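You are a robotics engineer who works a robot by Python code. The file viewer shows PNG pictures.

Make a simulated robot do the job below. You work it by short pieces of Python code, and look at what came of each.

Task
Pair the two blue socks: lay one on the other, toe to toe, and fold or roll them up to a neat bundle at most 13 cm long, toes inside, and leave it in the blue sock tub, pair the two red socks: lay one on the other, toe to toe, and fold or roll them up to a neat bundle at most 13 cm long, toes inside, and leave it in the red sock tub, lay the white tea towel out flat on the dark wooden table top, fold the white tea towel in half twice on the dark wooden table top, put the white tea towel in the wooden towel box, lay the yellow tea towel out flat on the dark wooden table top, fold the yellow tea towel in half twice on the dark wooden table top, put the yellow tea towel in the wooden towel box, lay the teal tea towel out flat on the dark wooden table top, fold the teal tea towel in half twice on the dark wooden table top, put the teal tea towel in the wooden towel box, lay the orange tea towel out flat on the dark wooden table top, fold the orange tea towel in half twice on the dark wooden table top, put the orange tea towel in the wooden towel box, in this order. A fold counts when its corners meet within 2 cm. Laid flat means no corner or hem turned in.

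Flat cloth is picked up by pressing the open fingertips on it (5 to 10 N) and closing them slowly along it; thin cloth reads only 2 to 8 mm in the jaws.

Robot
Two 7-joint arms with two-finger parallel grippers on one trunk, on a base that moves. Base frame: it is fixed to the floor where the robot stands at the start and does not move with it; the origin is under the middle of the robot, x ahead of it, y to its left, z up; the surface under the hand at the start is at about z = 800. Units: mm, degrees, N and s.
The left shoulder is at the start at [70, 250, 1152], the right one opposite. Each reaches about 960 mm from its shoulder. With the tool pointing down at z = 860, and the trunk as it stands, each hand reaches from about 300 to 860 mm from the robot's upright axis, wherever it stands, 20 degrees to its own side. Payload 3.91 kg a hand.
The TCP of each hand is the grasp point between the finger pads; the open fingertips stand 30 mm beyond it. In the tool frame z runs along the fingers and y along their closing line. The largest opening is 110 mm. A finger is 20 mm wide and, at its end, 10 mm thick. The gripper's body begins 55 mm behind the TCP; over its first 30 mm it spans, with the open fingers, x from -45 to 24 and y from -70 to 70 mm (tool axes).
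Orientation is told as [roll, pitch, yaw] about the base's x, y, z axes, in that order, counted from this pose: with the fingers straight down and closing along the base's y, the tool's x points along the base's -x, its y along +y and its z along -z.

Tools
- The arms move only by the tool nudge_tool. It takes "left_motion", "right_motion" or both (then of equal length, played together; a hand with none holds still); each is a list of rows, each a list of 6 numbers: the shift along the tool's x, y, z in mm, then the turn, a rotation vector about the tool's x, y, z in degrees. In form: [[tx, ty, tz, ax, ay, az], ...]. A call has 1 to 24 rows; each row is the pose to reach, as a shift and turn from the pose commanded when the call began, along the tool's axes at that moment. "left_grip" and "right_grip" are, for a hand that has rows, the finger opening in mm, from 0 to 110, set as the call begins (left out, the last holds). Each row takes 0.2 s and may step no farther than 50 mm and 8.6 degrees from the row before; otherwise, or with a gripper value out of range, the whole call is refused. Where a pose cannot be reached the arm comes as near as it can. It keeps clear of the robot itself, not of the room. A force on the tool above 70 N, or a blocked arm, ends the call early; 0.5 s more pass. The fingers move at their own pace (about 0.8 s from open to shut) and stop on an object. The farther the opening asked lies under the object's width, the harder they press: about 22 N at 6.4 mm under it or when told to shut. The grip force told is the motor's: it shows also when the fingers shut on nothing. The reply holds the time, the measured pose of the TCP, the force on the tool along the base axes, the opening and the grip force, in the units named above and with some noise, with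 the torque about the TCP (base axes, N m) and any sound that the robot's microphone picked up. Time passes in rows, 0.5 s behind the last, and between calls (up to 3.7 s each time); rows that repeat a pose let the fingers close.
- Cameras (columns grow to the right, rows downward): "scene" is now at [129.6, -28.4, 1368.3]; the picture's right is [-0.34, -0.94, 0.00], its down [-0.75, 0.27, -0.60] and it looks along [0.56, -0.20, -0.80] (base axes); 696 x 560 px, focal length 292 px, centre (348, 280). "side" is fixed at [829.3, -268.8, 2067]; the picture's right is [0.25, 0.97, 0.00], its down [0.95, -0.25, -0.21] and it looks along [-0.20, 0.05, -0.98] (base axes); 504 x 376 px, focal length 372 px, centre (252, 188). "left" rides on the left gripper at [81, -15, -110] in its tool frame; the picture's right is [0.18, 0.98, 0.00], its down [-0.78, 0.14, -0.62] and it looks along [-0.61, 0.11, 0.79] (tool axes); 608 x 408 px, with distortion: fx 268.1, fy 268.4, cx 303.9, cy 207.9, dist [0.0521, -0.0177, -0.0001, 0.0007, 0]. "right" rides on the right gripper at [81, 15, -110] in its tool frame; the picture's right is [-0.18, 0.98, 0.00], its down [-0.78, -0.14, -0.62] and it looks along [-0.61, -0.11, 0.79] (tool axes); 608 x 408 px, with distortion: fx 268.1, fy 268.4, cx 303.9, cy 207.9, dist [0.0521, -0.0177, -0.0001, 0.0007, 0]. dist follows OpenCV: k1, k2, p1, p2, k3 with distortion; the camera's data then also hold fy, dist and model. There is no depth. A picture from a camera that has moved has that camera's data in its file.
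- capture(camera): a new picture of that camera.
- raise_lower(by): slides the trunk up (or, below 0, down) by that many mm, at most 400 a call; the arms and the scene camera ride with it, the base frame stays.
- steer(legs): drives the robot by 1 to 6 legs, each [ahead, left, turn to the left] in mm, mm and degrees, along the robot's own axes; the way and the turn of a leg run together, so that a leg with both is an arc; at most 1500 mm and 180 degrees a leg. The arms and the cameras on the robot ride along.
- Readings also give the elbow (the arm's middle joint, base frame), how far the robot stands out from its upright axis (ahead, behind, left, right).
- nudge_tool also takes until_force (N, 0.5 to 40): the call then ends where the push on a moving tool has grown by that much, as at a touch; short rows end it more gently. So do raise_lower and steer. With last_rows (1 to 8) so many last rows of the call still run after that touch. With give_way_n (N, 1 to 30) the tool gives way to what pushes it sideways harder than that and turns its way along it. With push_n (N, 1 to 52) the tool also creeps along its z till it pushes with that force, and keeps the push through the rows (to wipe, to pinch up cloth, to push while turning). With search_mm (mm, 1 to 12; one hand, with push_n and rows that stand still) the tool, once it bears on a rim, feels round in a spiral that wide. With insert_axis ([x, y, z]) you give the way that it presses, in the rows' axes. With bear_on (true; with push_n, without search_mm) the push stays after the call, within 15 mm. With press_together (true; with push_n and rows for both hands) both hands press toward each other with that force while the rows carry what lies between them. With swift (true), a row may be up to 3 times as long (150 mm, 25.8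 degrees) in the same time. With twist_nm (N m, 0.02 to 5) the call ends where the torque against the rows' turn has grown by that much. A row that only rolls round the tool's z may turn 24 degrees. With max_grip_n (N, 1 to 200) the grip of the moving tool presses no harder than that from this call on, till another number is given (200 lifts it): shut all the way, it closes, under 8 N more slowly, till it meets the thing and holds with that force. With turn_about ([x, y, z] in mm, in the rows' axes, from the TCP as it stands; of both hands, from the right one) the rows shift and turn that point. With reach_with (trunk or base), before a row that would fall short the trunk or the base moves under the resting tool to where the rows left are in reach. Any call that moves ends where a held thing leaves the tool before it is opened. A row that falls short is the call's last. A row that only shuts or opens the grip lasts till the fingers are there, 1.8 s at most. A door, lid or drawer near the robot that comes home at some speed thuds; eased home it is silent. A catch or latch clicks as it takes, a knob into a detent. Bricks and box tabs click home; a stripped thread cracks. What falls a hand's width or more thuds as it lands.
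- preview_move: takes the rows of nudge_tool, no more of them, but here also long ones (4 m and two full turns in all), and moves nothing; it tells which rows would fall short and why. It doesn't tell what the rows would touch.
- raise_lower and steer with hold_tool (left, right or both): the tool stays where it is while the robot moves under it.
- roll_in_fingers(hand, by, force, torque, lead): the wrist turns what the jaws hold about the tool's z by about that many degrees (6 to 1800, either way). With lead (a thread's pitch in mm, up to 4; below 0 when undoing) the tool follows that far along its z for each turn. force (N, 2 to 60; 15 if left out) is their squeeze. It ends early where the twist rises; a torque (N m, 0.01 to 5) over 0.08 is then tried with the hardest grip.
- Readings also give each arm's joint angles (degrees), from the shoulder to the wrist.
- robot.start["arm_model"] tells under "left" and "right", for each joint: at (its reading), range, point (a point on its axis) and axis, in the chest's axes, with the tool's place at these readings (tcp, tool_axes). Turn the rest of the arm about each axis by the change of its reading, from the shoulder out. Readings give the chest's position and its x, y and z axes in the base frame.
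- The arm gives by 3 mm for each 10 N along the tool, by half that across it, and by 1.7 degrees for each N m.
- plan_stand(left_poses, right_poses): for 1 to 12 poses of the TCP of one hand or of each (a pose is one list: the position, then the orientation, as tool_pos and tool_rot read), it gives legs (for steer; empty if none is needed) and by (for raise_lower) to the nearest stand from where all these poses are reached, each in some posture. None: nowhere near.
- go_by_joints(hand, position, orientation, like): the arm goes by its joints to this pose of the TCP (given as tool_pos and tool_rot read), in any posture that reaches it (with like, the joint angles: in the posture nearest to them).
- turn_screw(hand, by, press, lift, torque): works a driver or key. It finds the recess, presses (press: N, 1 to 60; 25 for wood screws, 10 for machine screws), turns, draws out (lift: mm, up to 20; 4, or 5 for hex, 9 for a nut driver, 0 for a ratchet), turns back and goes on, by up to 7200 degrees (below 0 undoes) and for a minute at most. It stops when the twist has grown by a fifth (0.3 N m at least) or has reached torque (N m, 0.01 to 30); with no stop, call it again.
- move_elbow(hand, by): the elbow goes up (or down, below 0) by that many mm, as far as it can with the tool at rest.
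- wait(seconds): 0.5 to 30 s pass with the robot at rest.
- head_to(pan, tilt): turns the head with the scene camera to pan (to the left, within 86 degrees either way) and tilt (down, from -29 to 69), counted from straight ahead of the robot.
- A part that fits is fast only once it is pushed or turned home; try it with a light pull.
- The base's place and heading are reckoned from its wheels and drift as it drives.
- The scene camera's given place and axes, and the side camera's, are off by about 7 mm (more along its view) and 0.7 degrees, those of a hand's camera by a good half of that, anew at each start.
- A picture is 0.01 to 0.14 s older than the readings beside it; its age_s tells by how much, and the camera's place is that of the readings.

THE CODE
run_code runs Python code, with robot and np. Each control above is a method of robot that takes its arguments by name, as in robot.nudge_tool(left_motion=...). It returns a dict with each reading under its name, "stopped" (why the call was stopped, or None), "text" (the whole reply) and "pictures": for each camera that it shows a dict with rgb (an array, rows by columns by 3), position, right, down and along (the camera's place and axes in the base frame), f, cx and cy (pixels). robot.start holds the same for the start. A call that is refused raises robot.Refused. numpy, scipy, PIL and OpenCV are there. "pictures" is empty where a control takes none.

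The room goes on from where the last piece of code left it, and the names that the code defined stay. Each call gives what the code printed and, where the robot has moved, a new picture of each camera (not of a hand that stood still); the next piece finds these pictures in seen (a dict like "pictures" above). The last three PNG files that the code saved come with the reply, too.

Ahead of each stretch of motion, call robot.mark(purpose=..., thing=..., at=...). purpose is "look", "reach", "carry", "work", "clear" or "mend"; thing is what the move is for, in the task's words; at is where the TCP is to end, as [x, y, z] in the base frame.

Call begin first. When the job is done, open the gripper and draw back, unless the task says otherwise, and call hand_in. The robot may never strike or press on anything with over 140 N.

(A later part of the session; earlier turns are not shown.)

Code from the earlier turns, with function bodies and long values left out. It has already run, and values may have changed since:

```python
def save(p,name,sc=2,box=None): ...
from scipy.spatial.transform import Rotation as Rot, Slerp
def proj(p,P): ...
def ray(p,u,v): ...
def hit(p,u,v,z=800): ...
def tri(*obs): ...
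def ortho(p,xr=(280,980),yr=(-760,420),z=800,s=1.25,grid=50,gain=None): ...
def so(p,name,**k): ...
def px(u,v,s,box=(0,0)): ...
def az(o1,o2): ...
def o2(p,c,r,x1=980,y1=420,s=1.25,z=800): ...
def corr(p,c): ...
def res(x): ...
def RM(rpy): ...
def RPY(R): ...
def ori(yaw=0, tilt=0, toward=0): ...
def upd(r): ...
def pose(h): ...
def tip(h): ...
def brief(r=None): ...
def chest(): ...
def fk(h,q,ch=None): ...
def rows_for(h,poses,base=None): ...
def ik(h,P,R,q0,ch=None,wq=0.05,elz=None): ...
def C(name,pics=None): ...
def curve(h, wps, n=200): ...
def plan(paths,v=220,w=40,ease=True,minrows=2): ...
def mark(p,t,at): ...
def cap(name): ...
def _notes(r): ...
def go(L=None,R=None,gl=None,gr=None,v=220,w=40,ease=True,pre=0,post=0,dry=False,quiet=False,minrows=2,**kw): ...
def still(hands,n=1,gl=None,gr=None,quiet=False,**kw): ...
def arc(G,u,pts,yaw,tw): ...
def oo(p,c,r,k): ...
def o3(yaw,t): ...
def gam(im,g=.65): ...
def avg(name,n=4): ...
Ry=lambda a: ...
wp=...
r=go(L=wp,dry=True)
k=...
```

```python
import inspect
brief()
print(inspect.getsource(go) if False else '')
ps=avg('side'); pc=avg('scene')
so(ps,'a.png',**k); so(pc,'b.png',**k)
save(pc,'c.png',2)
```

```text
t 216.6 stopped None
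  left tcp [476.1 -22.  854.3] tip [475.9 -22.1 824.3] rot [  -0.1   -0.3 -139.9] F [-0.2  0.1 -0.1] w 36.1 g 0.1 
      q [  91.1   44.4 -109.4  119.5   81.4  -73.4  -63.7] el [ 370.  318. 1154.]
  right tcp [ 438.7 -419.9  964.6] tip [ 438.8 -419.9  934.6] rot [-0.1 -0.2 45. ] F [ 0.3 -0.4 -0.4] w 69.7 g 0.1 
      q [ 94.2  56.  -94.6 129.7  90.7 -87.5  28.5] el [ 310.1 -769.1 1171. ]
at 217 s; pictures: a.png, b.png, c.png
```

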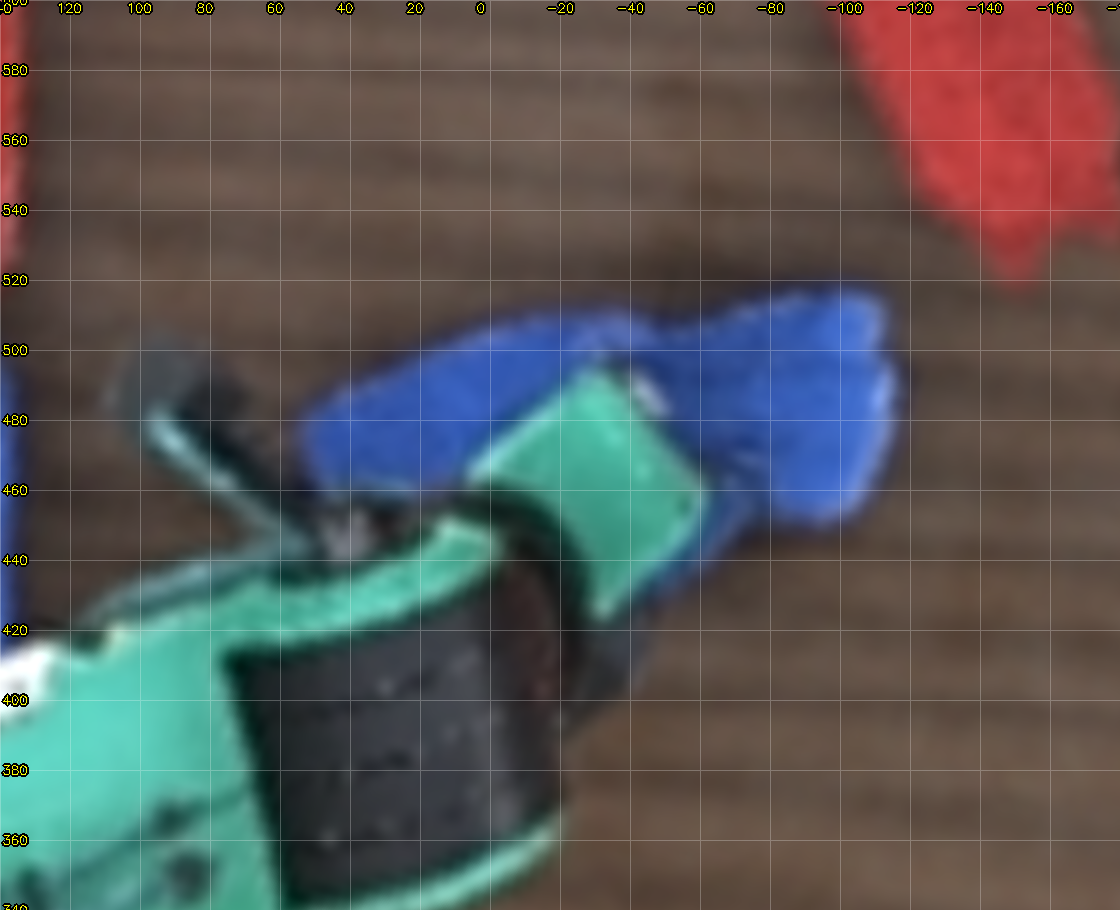

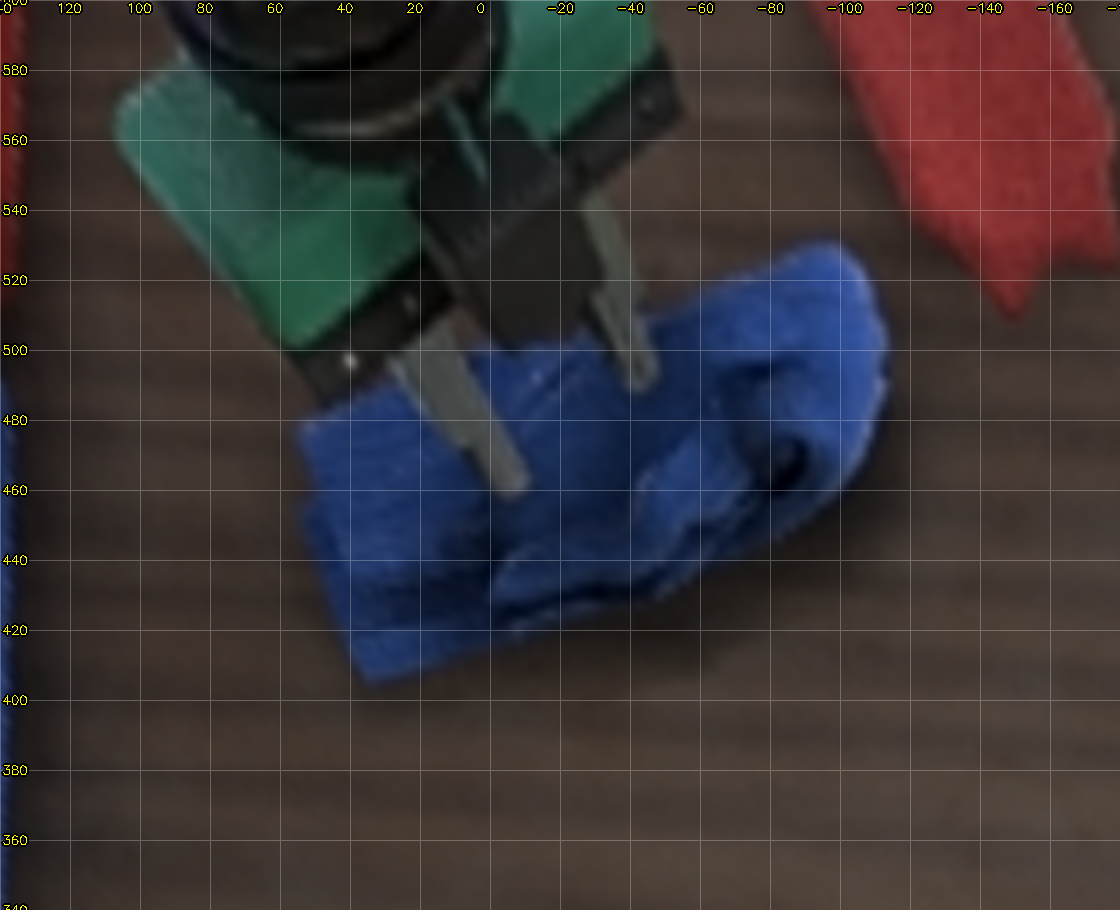

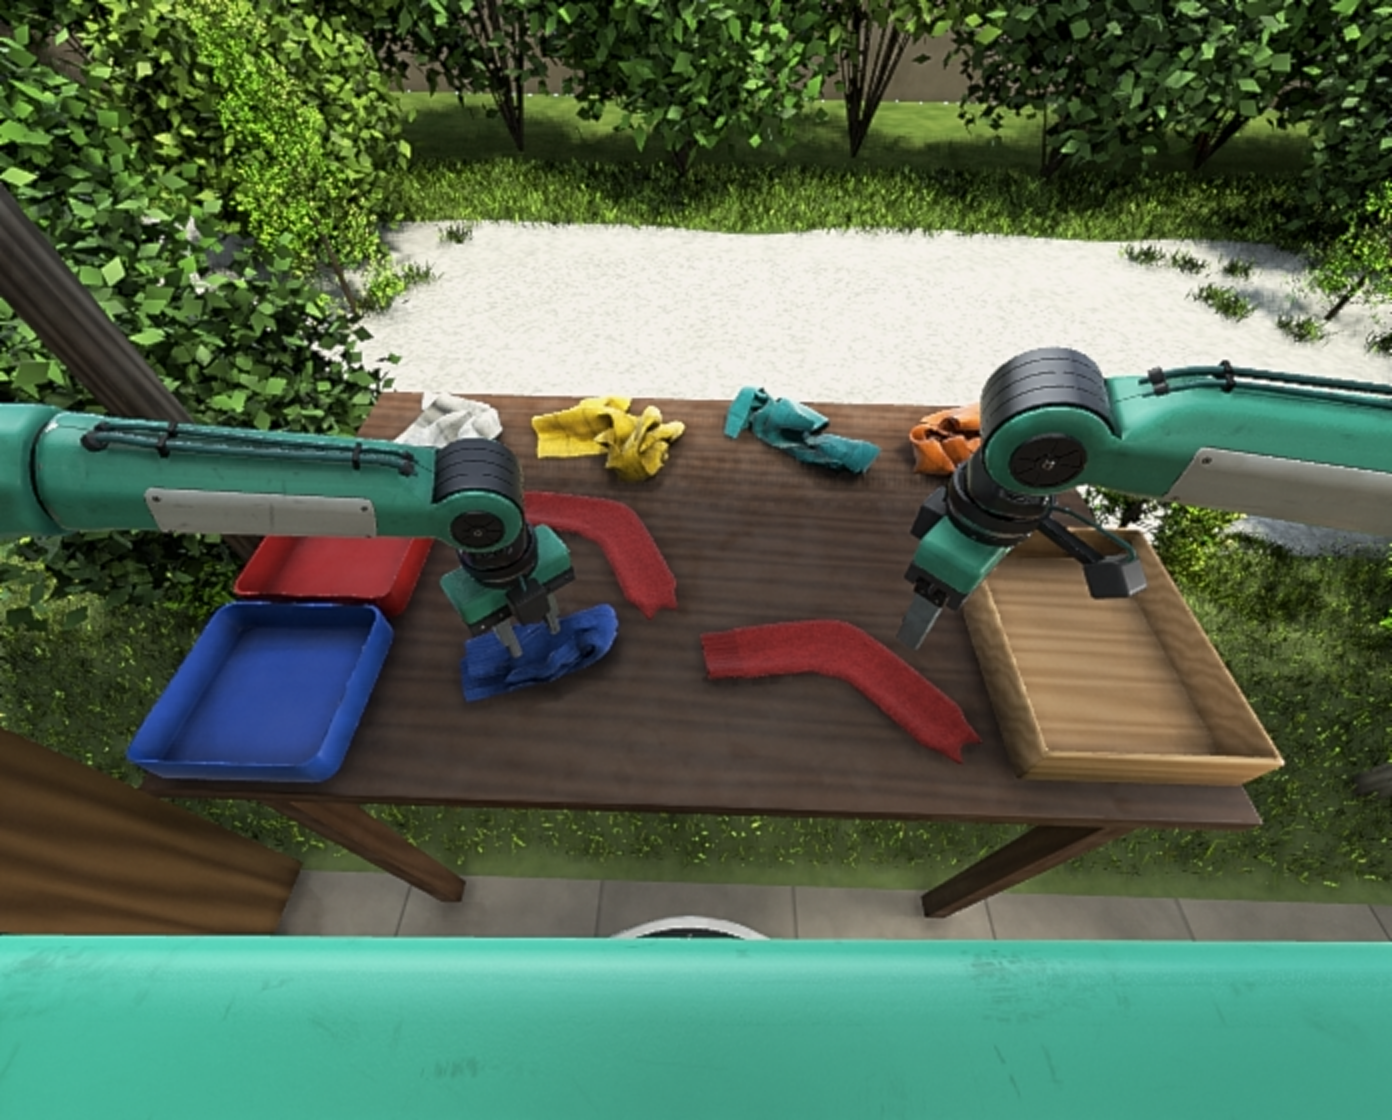

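```python
mark('reach','blue socks',(490,-120,880))
Rg=ori(-163,15,107)
r=go(L=[((476,-30,860),None),((496,-140,885),Rg)],gl=55,v=160)
pl=avg('left'); ps=avg('side'); pc=avg('scene')
save(pl,'a.png',2)
so(pc,'b.png',**k); so(ps,'c.png',**k)
```

```text
t 218.4 stopped None
  left tcp [ 498.5 -147.8  914.6] tip [ 496.3 -140.3  885.6] rot [ -15.     0.2 -163.1] F [ 0.6  0.4 -0.4] w 55.1 g 0.1 
      q [  97.3   18.4 -106.4  104.4   95.9  -89.4  -78.9] el [ 454.   159.9 1196.9]
  right tcp [ 438.6 -420.4  964.6] tip [ 438.7 -420.4  934.6] rot [-0.1 -0.2 45. ] F [ 0.  -0.3 -0.2] w 69.7 g 0.1 
      q [ 94.4  56.  -94.5 129.7  90.9 -87.6  28.6] el [ 310.1 -769.1 1171. ]
at 218 s; pictures: scene, left, side, a.png, b.png, c.png
```

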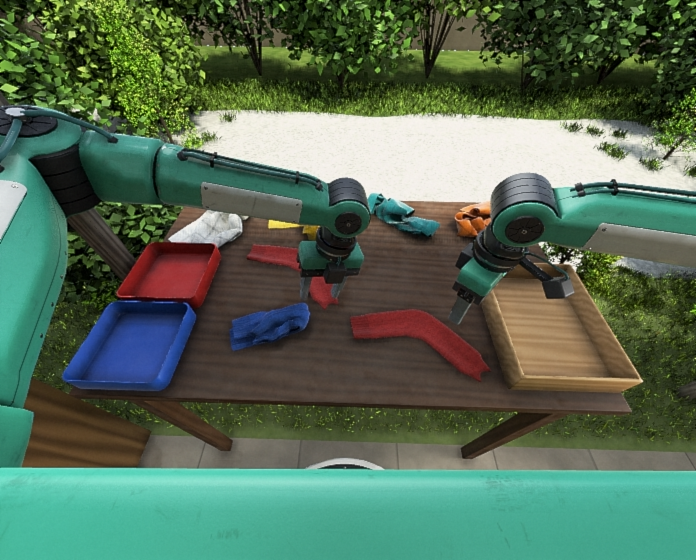

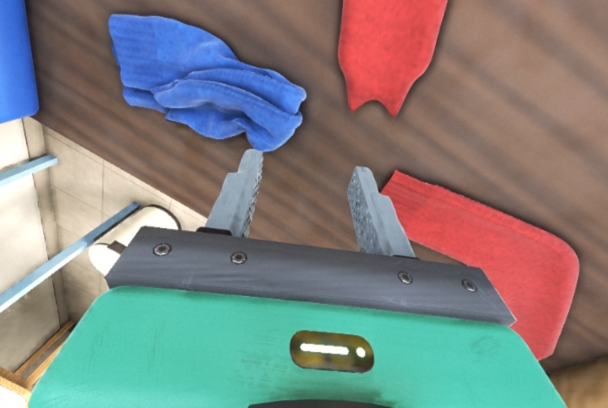

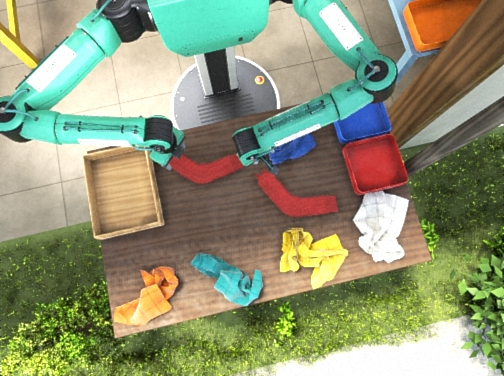

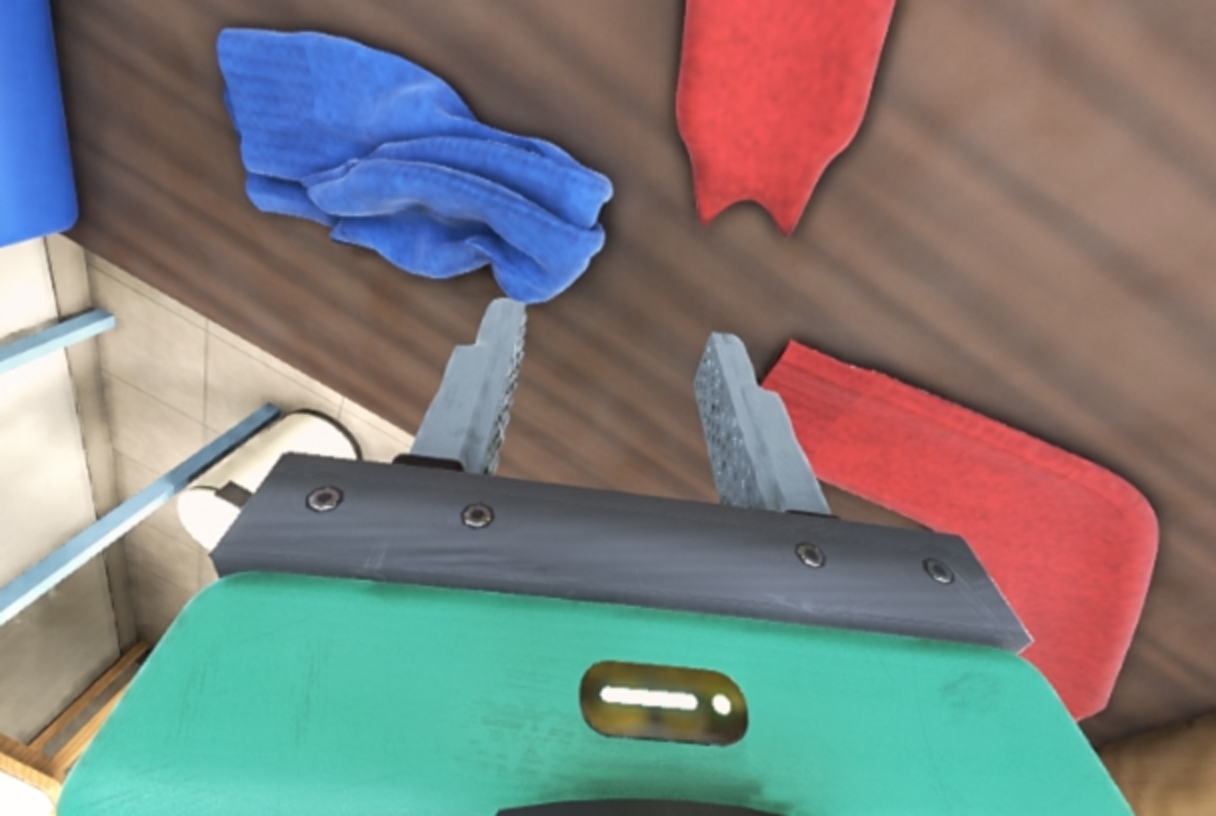

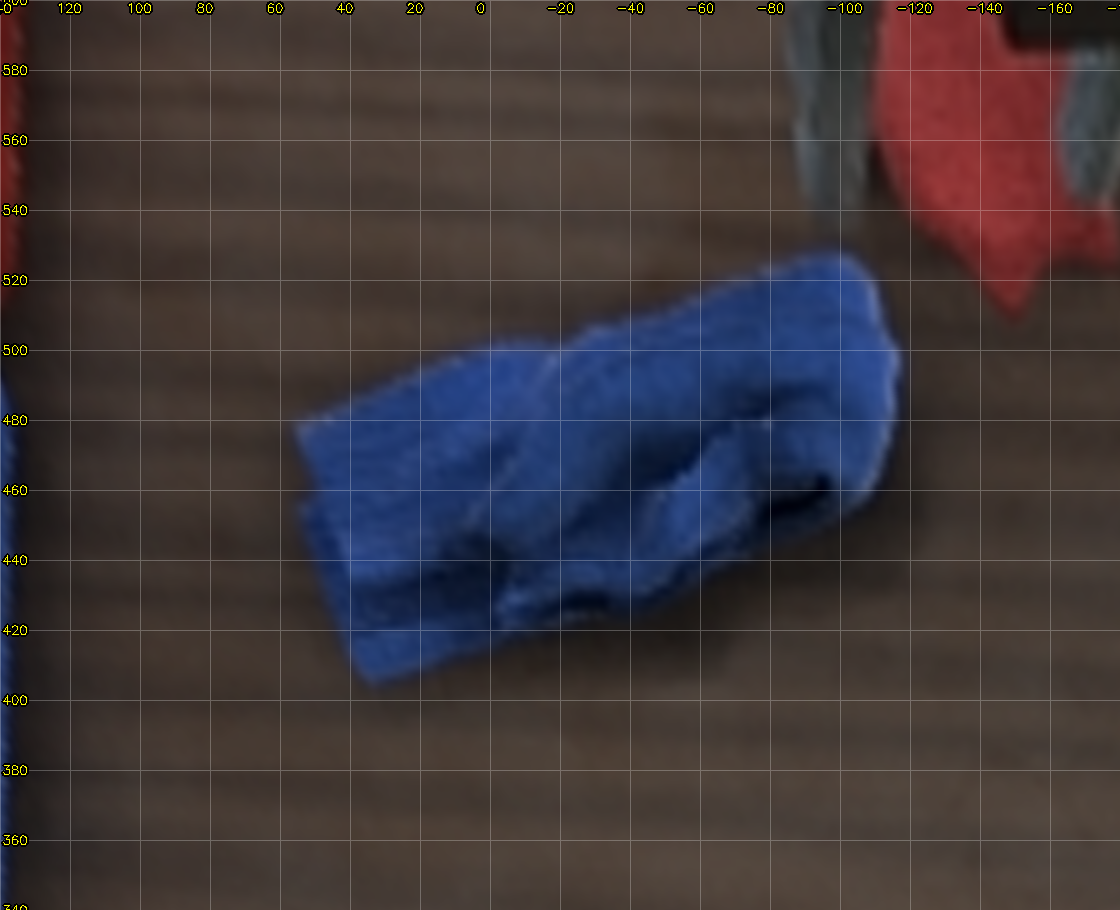

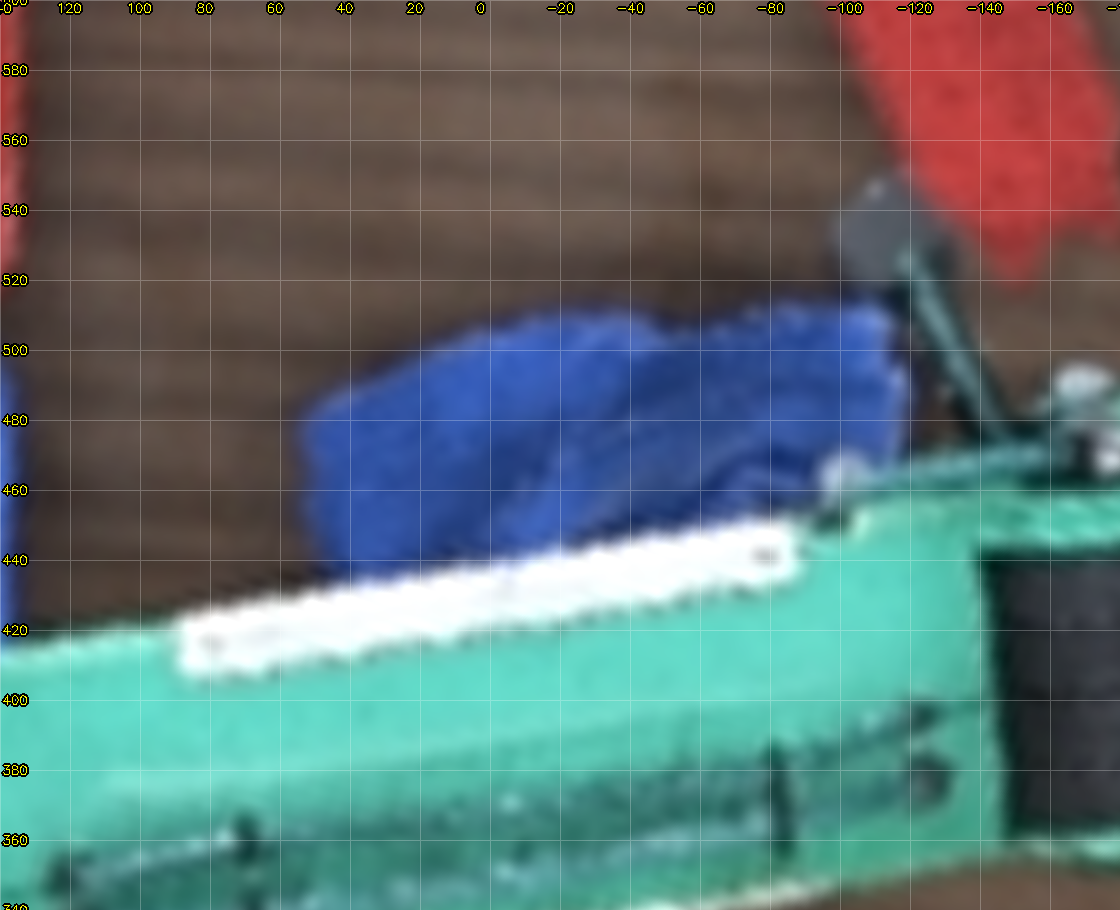

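```python
so(pl,'a.png',**k)
pr=avg('right'); save(pr,'b.png',2)
save(gam(pc['rgb'],0.7),'c.png',8,(220,285,330,365))
```

```text
at 218 s; pictures: a.png, b.png, c.png
```

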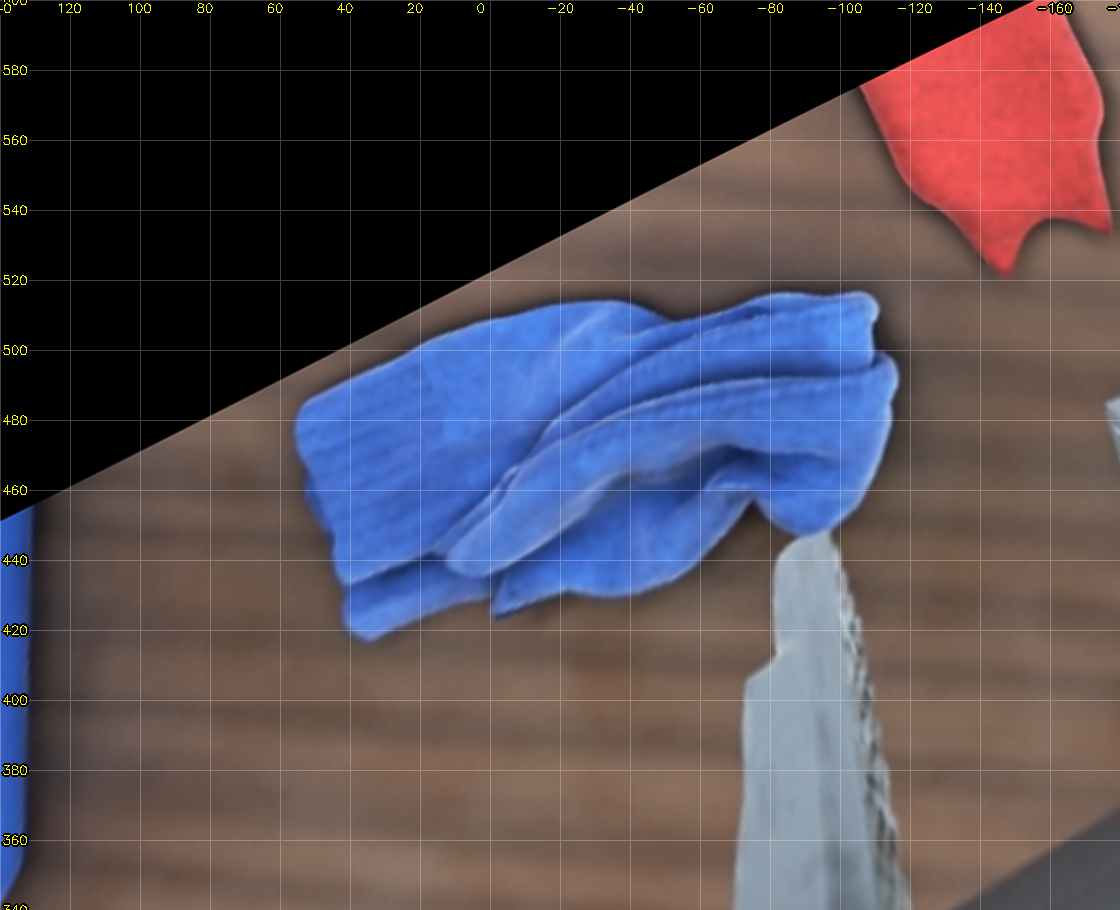

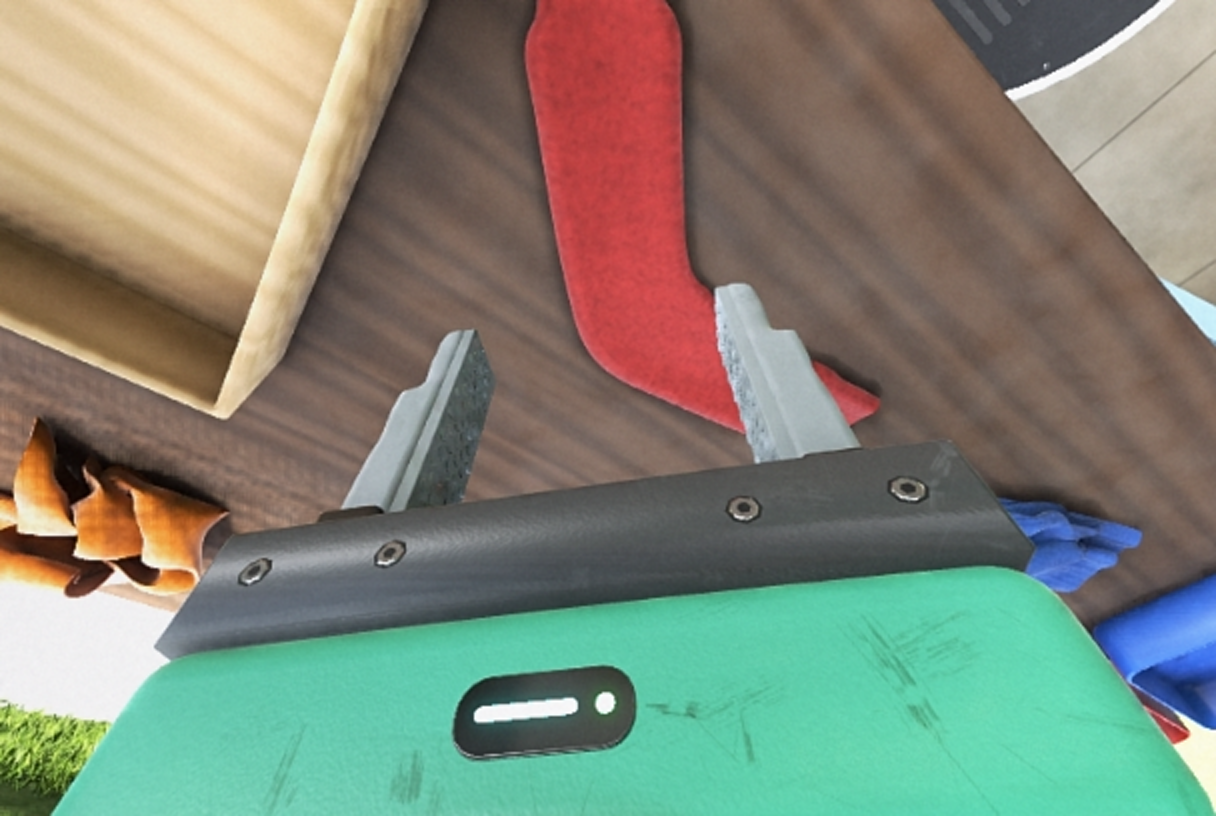

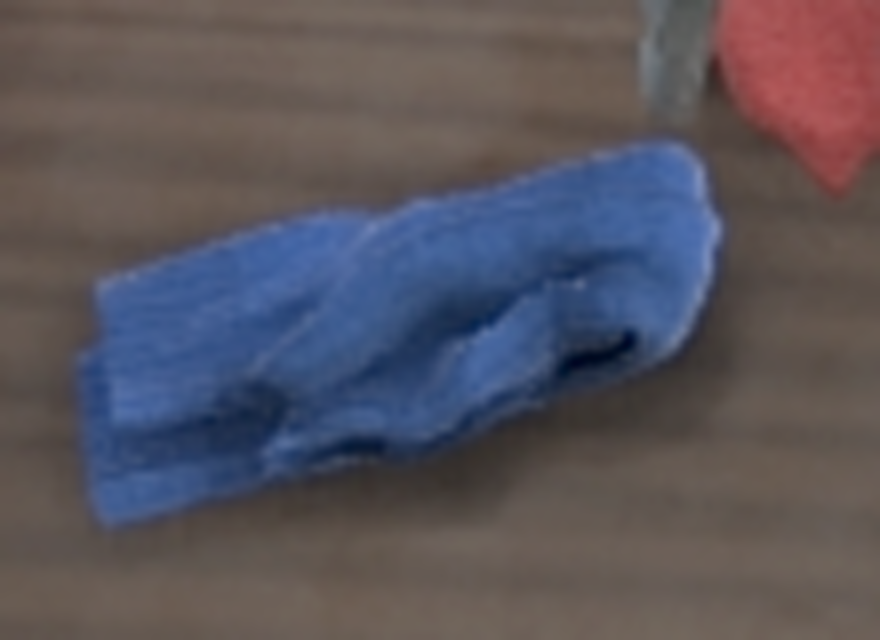

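```python
Rg=ori(-165,8,105)
mark('reach','blue socks',(478,-107,805))
go(L=[((480,-113,840),Rg)],gl=52,v=140,quiet=True)
r=go(L=[((478,-107,797),Rg)],v=40,ease=False,until_force=4)
p1=cap('left')
still(['left'],3,push_n=6,quiet=True)
still(['left'],5,gl=0,push_n=6)
p2=cap('left')
save(p1,'a.png',2); save(p2,'b.png',2)
pc=avg('scene'); save(gam(pc['rgb'],0.7),'c.png',8,(220,275,340,365))
```

```text
NOTE ["stopped in row 6 (left hand): the force on the tool changed by as much as was asked; the commanded pose now lies on the row's line, as far along as the tool got"]
t 221.8 stopped stopped in row 6 (left hand): the force on the tool changed by as much as was asked; the commanded pose now lies on the row's line, as far along as the tool got
  left tcp [ 479.7 -112.5  835.5] tip [ 478.7 -108.3  805.8] rot [  -8.3    0.3 -165.1] F [ 0.6 -0.4  3.1] w 52.3 g 0.0 
      q [  90.9   25.7 -110.8  110.9   84.3  -78.8  -79.1] el [ 439.   207.9 1149.9]
  right tcp [ 438.7 -420.6  964.4] tip [ 438.8 -420.5  934.4] rot [ 0.  -0.2 45. ] F [ 0.   0.  -0.2] w 69.7 g 0.0 
      q [ 94.5  56.  -94.3 129.7  91.2 -87.8  28.5] el [ 309.9 -769.  1169.1]
t 224.3 stopped None
  left tcp [ 479.2 -112.1  837. ] tip [ 478.3 -108.   807.3] rot [  -8.1    0.3 -165. ] F [-0.5  2.4  6.8] w 7.3 g 22.2 
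      q [  90.9   25.9 -110.6  111.1   84.4  -78.8  -79.1] el [ 438.9  209.  1151.1]
  right tcp [ 438.4 -420.3  964.7] tip [ 438.5 -420.3  934.7] rot [-0.1 -0.2 45. ] F [ 0.1 -0.5 -0.3] w 69.7 g 0.0 
      q [ 94.5  56.  -94.3 129.6  91.2 -87.8  28.5] el [ 309.9 -769.  1169.1]
at 224 s; pictures: scene, left, side, a.png, b.png, c.png
```

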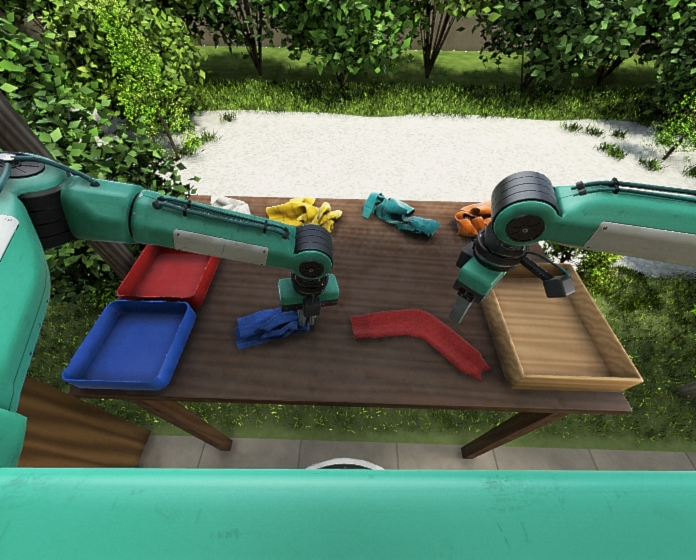

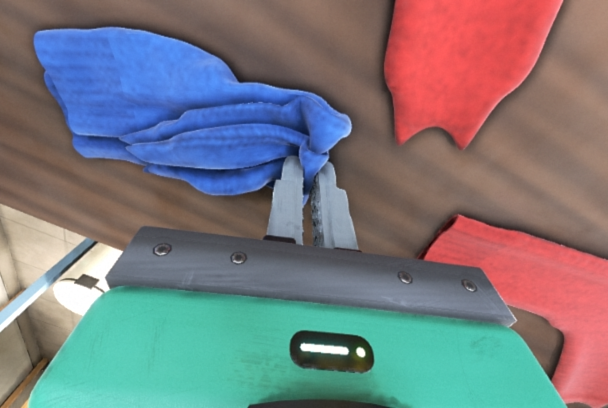

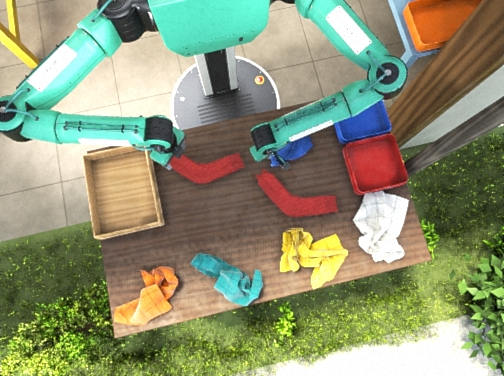

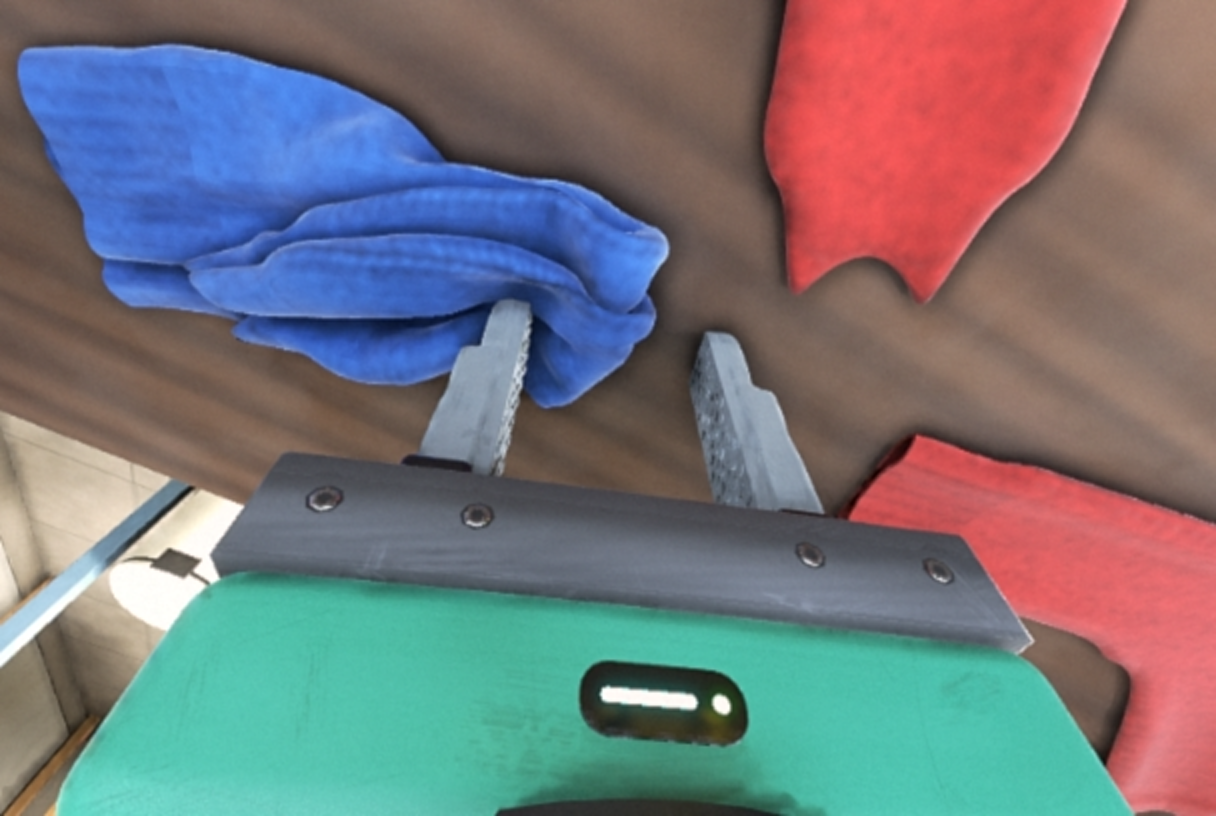

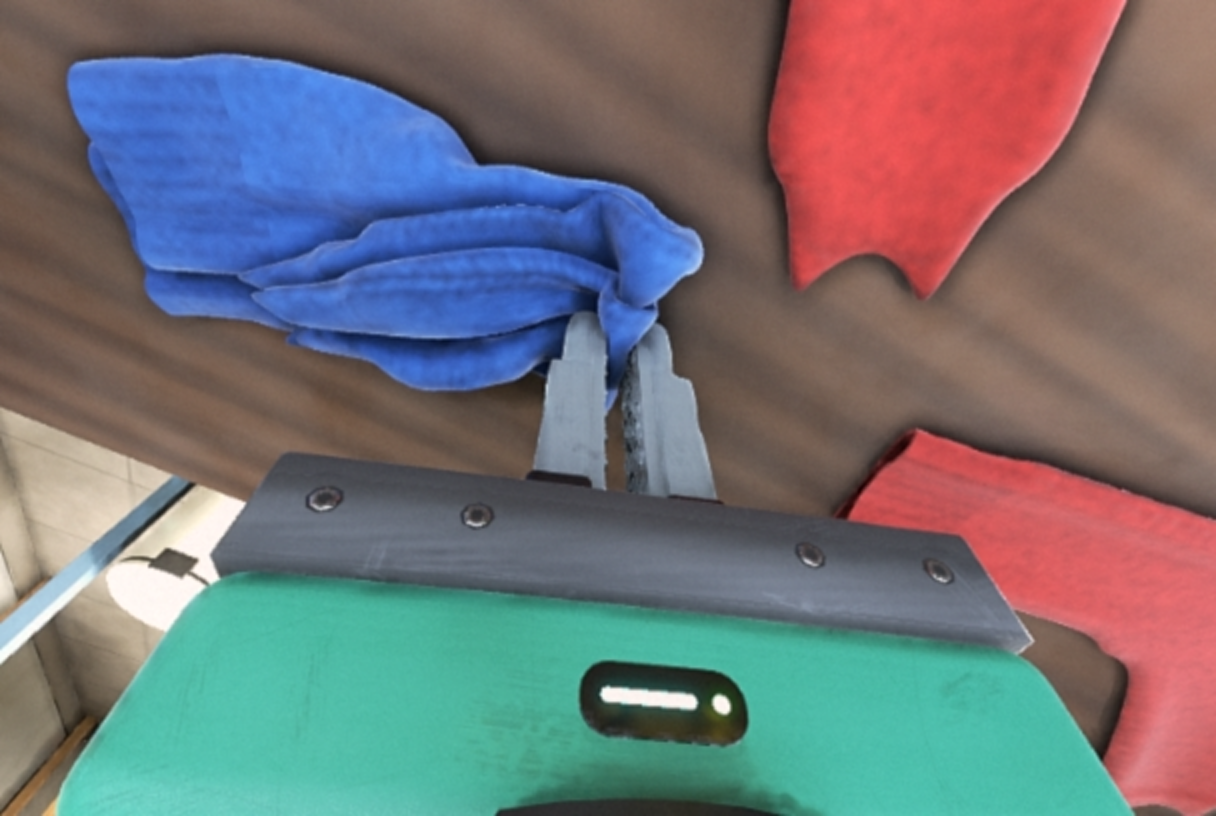

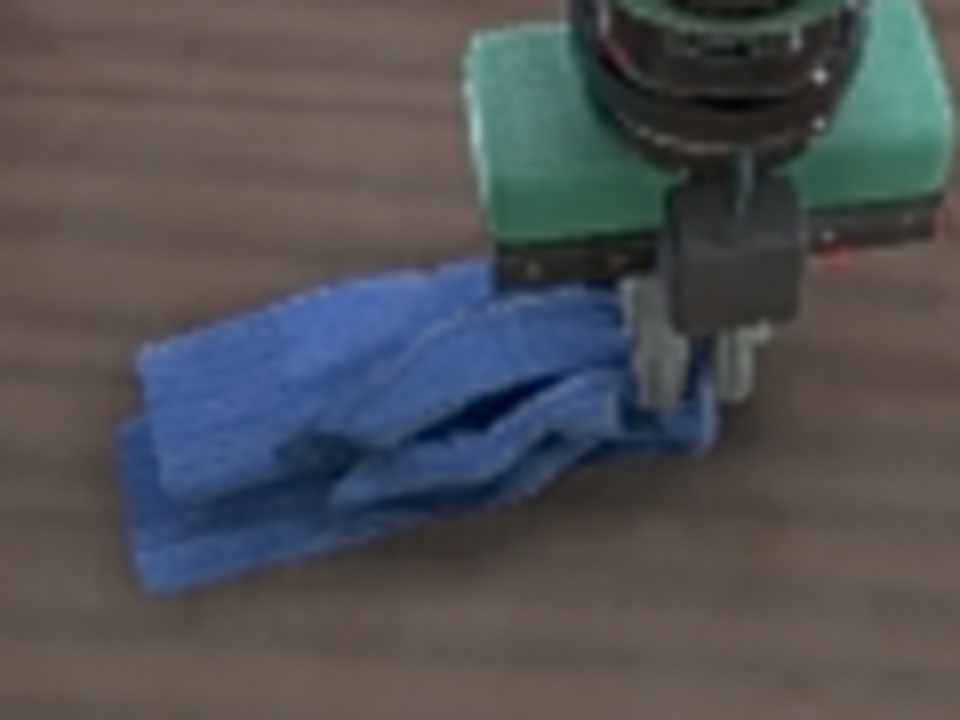

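```python
mark('carry','blue socks',(416,250,1020))
r=go(L=[((473,-90,870),ori(-165,0,105)),((460,-35,960),None),((445,50,1022),ori(-172,0,0)),((416,248,1020),ori(-180,0,0))],v=200)
pc=avg('scene'); pl=avg('left'); ps=avg('side')
save(gam(pc['rgb'],0.7),'a.png',5,(40,200,260,400)); save(pl,'b.png',2); save(ps,'c.png',6,(290,70,430,190))
```

```text
t 228.0 stopped None
  left tcp [ 416.1  247.9 1046.3] tip [ 416.   247.8 1016.3] rot [   0.2   -0.1 -179.9] F [ 0.   0.5 -0.2] w 6.8 g 21.5 
      q [ 109.3   86.8  -95.3  122.8   98.7 -100.9 -143. ] el [ 110.9  450.  1164. ]
  right tcp [ 438.7 -419.1  964.1] tip [ 438.8 -419.1  934.1] rot [-0.1 -0.2 45. ] F [ 0.3 -0.4 -0.6] w 69.7 g 0.0 
      q [ 94.4  55.9 -94.4 129.5  91.2 -87.7  28.5] el [ 309.9 -769.  1169.1]
at 229 s; pictures: scene, left, side, a.png, b.png, c.png
```

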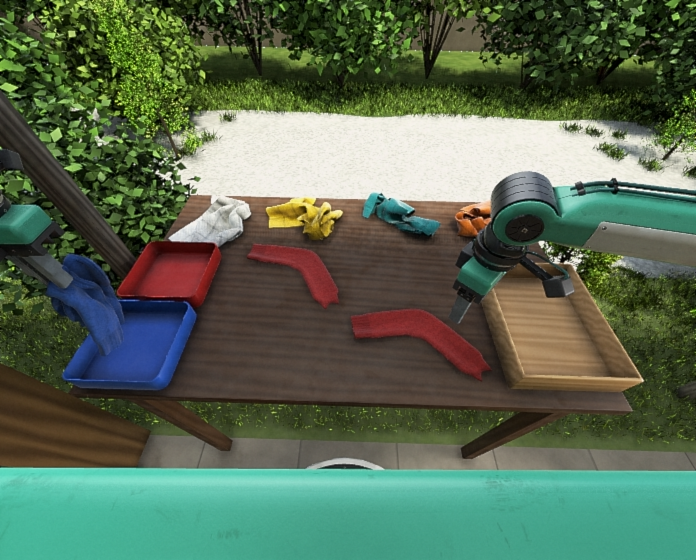

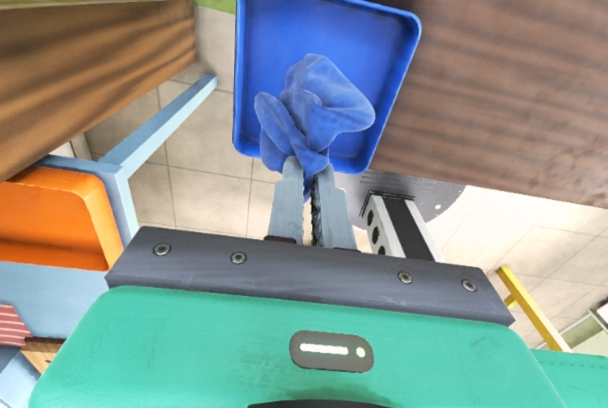

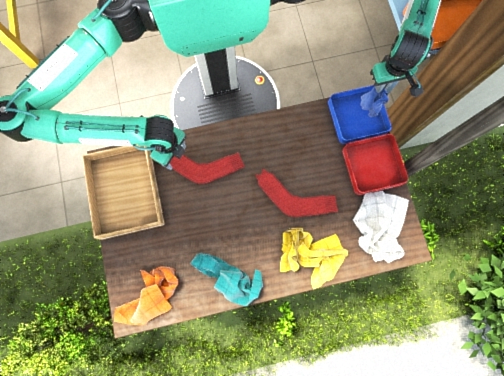

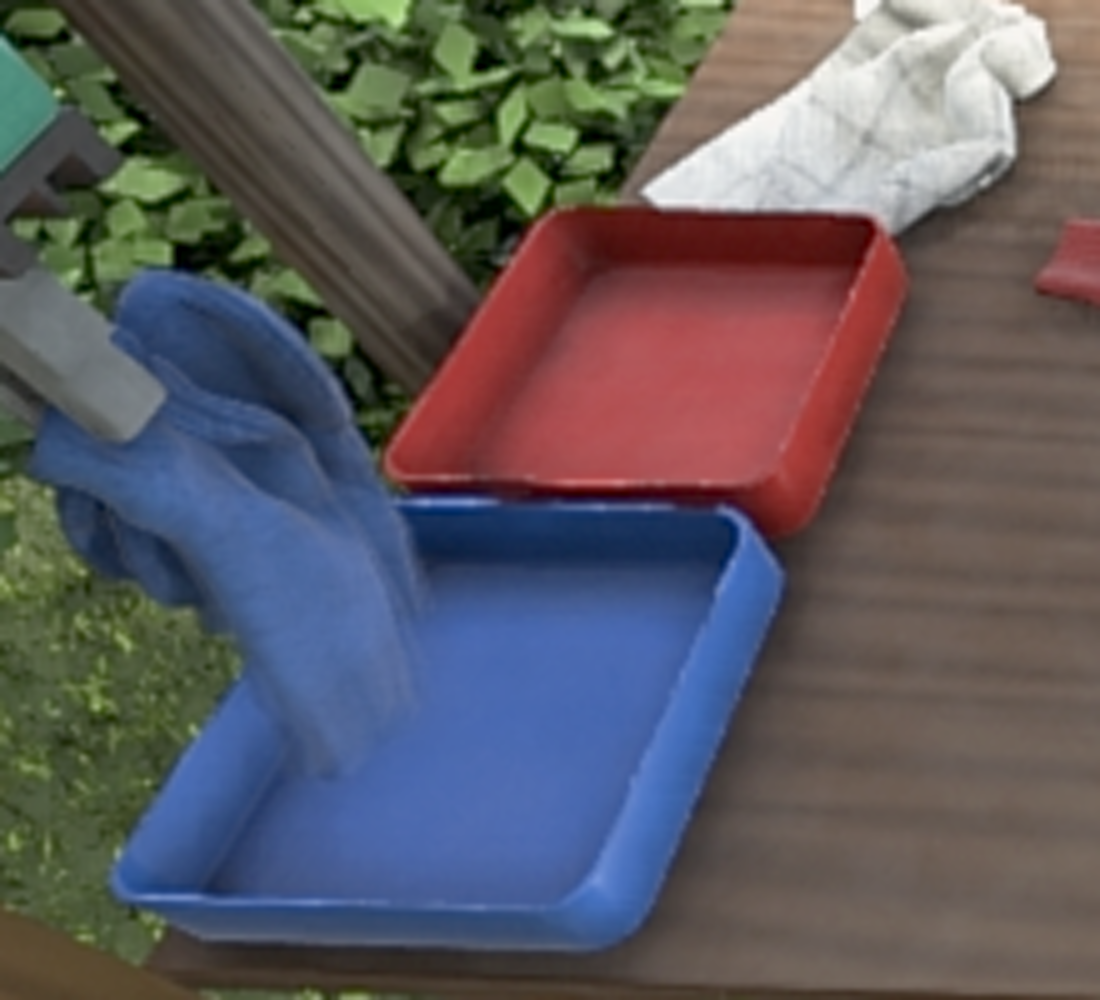

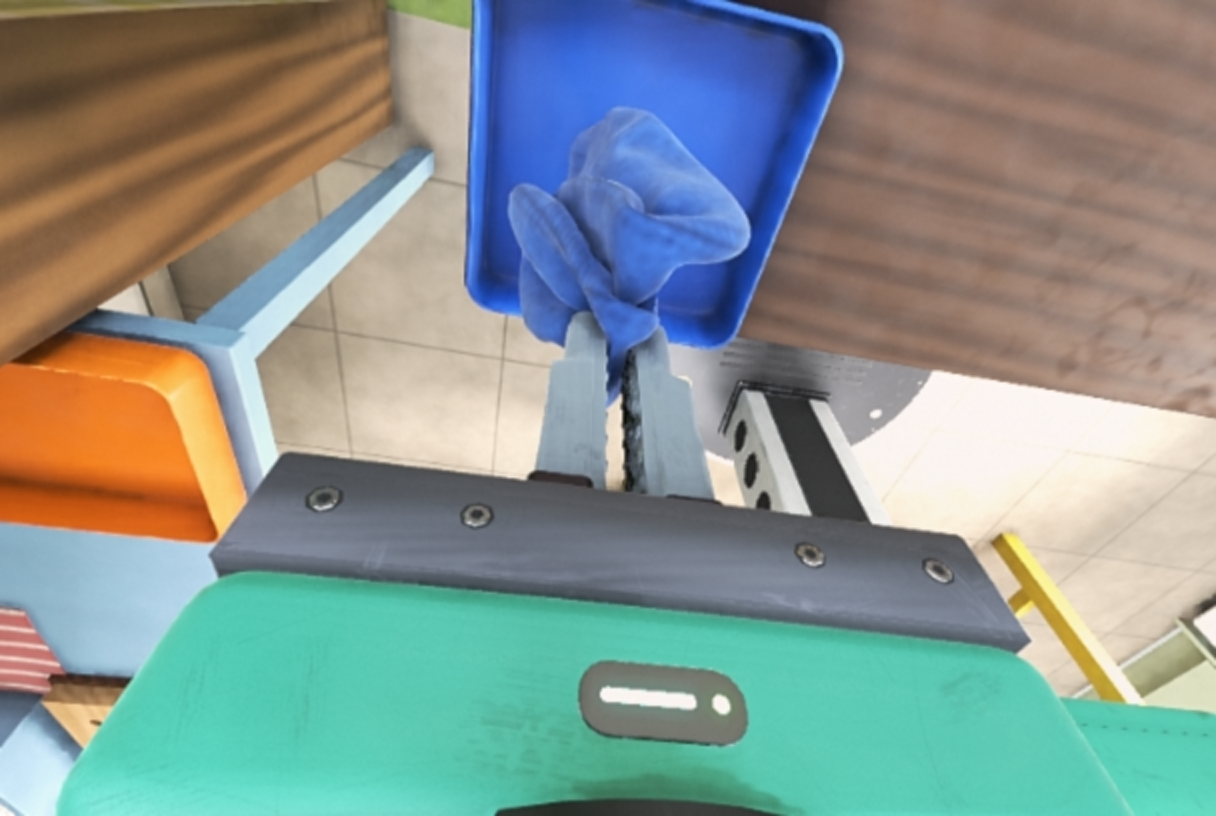

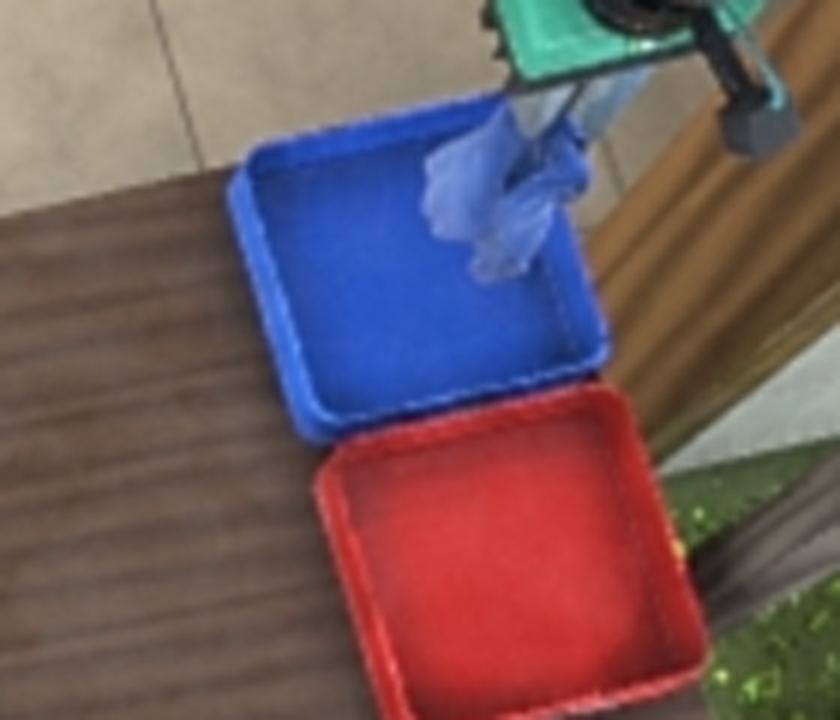

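```python
pc=avg('scene',6); ps=avg('side',6); pl=avg('left')
save(gam(pc['rgb'],0.7),'a.png',8,(30,240,150,380)); save(gam(ps['rgb'],0.8),'c.png',12,(340,70,410,140))
for (u,v) in [(106,355),(124,340)]:
    for z in (850,865,880): print(z,hit(pc,u,v,z).round())
brief()
```

```text
850 [373. 256. 850.]
865 [366. 243. 865.]
880 [359. 230. 880.]
850 [405. 237. 850.]
865 [397. 225. 865.]
880 [389. 212. 880.]
t 228.0 stopped None
  left tcp [ 416.1  247.9 1046.3] tip [ 416.   247.8 1016.3] rot [   0.2   -0.1 -179.9] F [ 0.   0.5 -0.2] w 6.8 g 21.5 
      q [ 109.3   86.8  -95.3  122.8   98.7 -100.9 -143. ] el [ 110.9  450.  1164. ]
  right tcp [ 438.7 -419.1  964.1] tip [ 438.8 -419.1  934.1] rot [-0.1 -0.2 45. ] F [ 0.3 -0.4 -0.6] w 69.7 g 0.0 
      q [ 94.4  55.9 -94.4 129.5  91.2 -87.7  28.5] el [ 309.9 -769.  1169.1]
at 229 s; pictures: a.png, c.png
```

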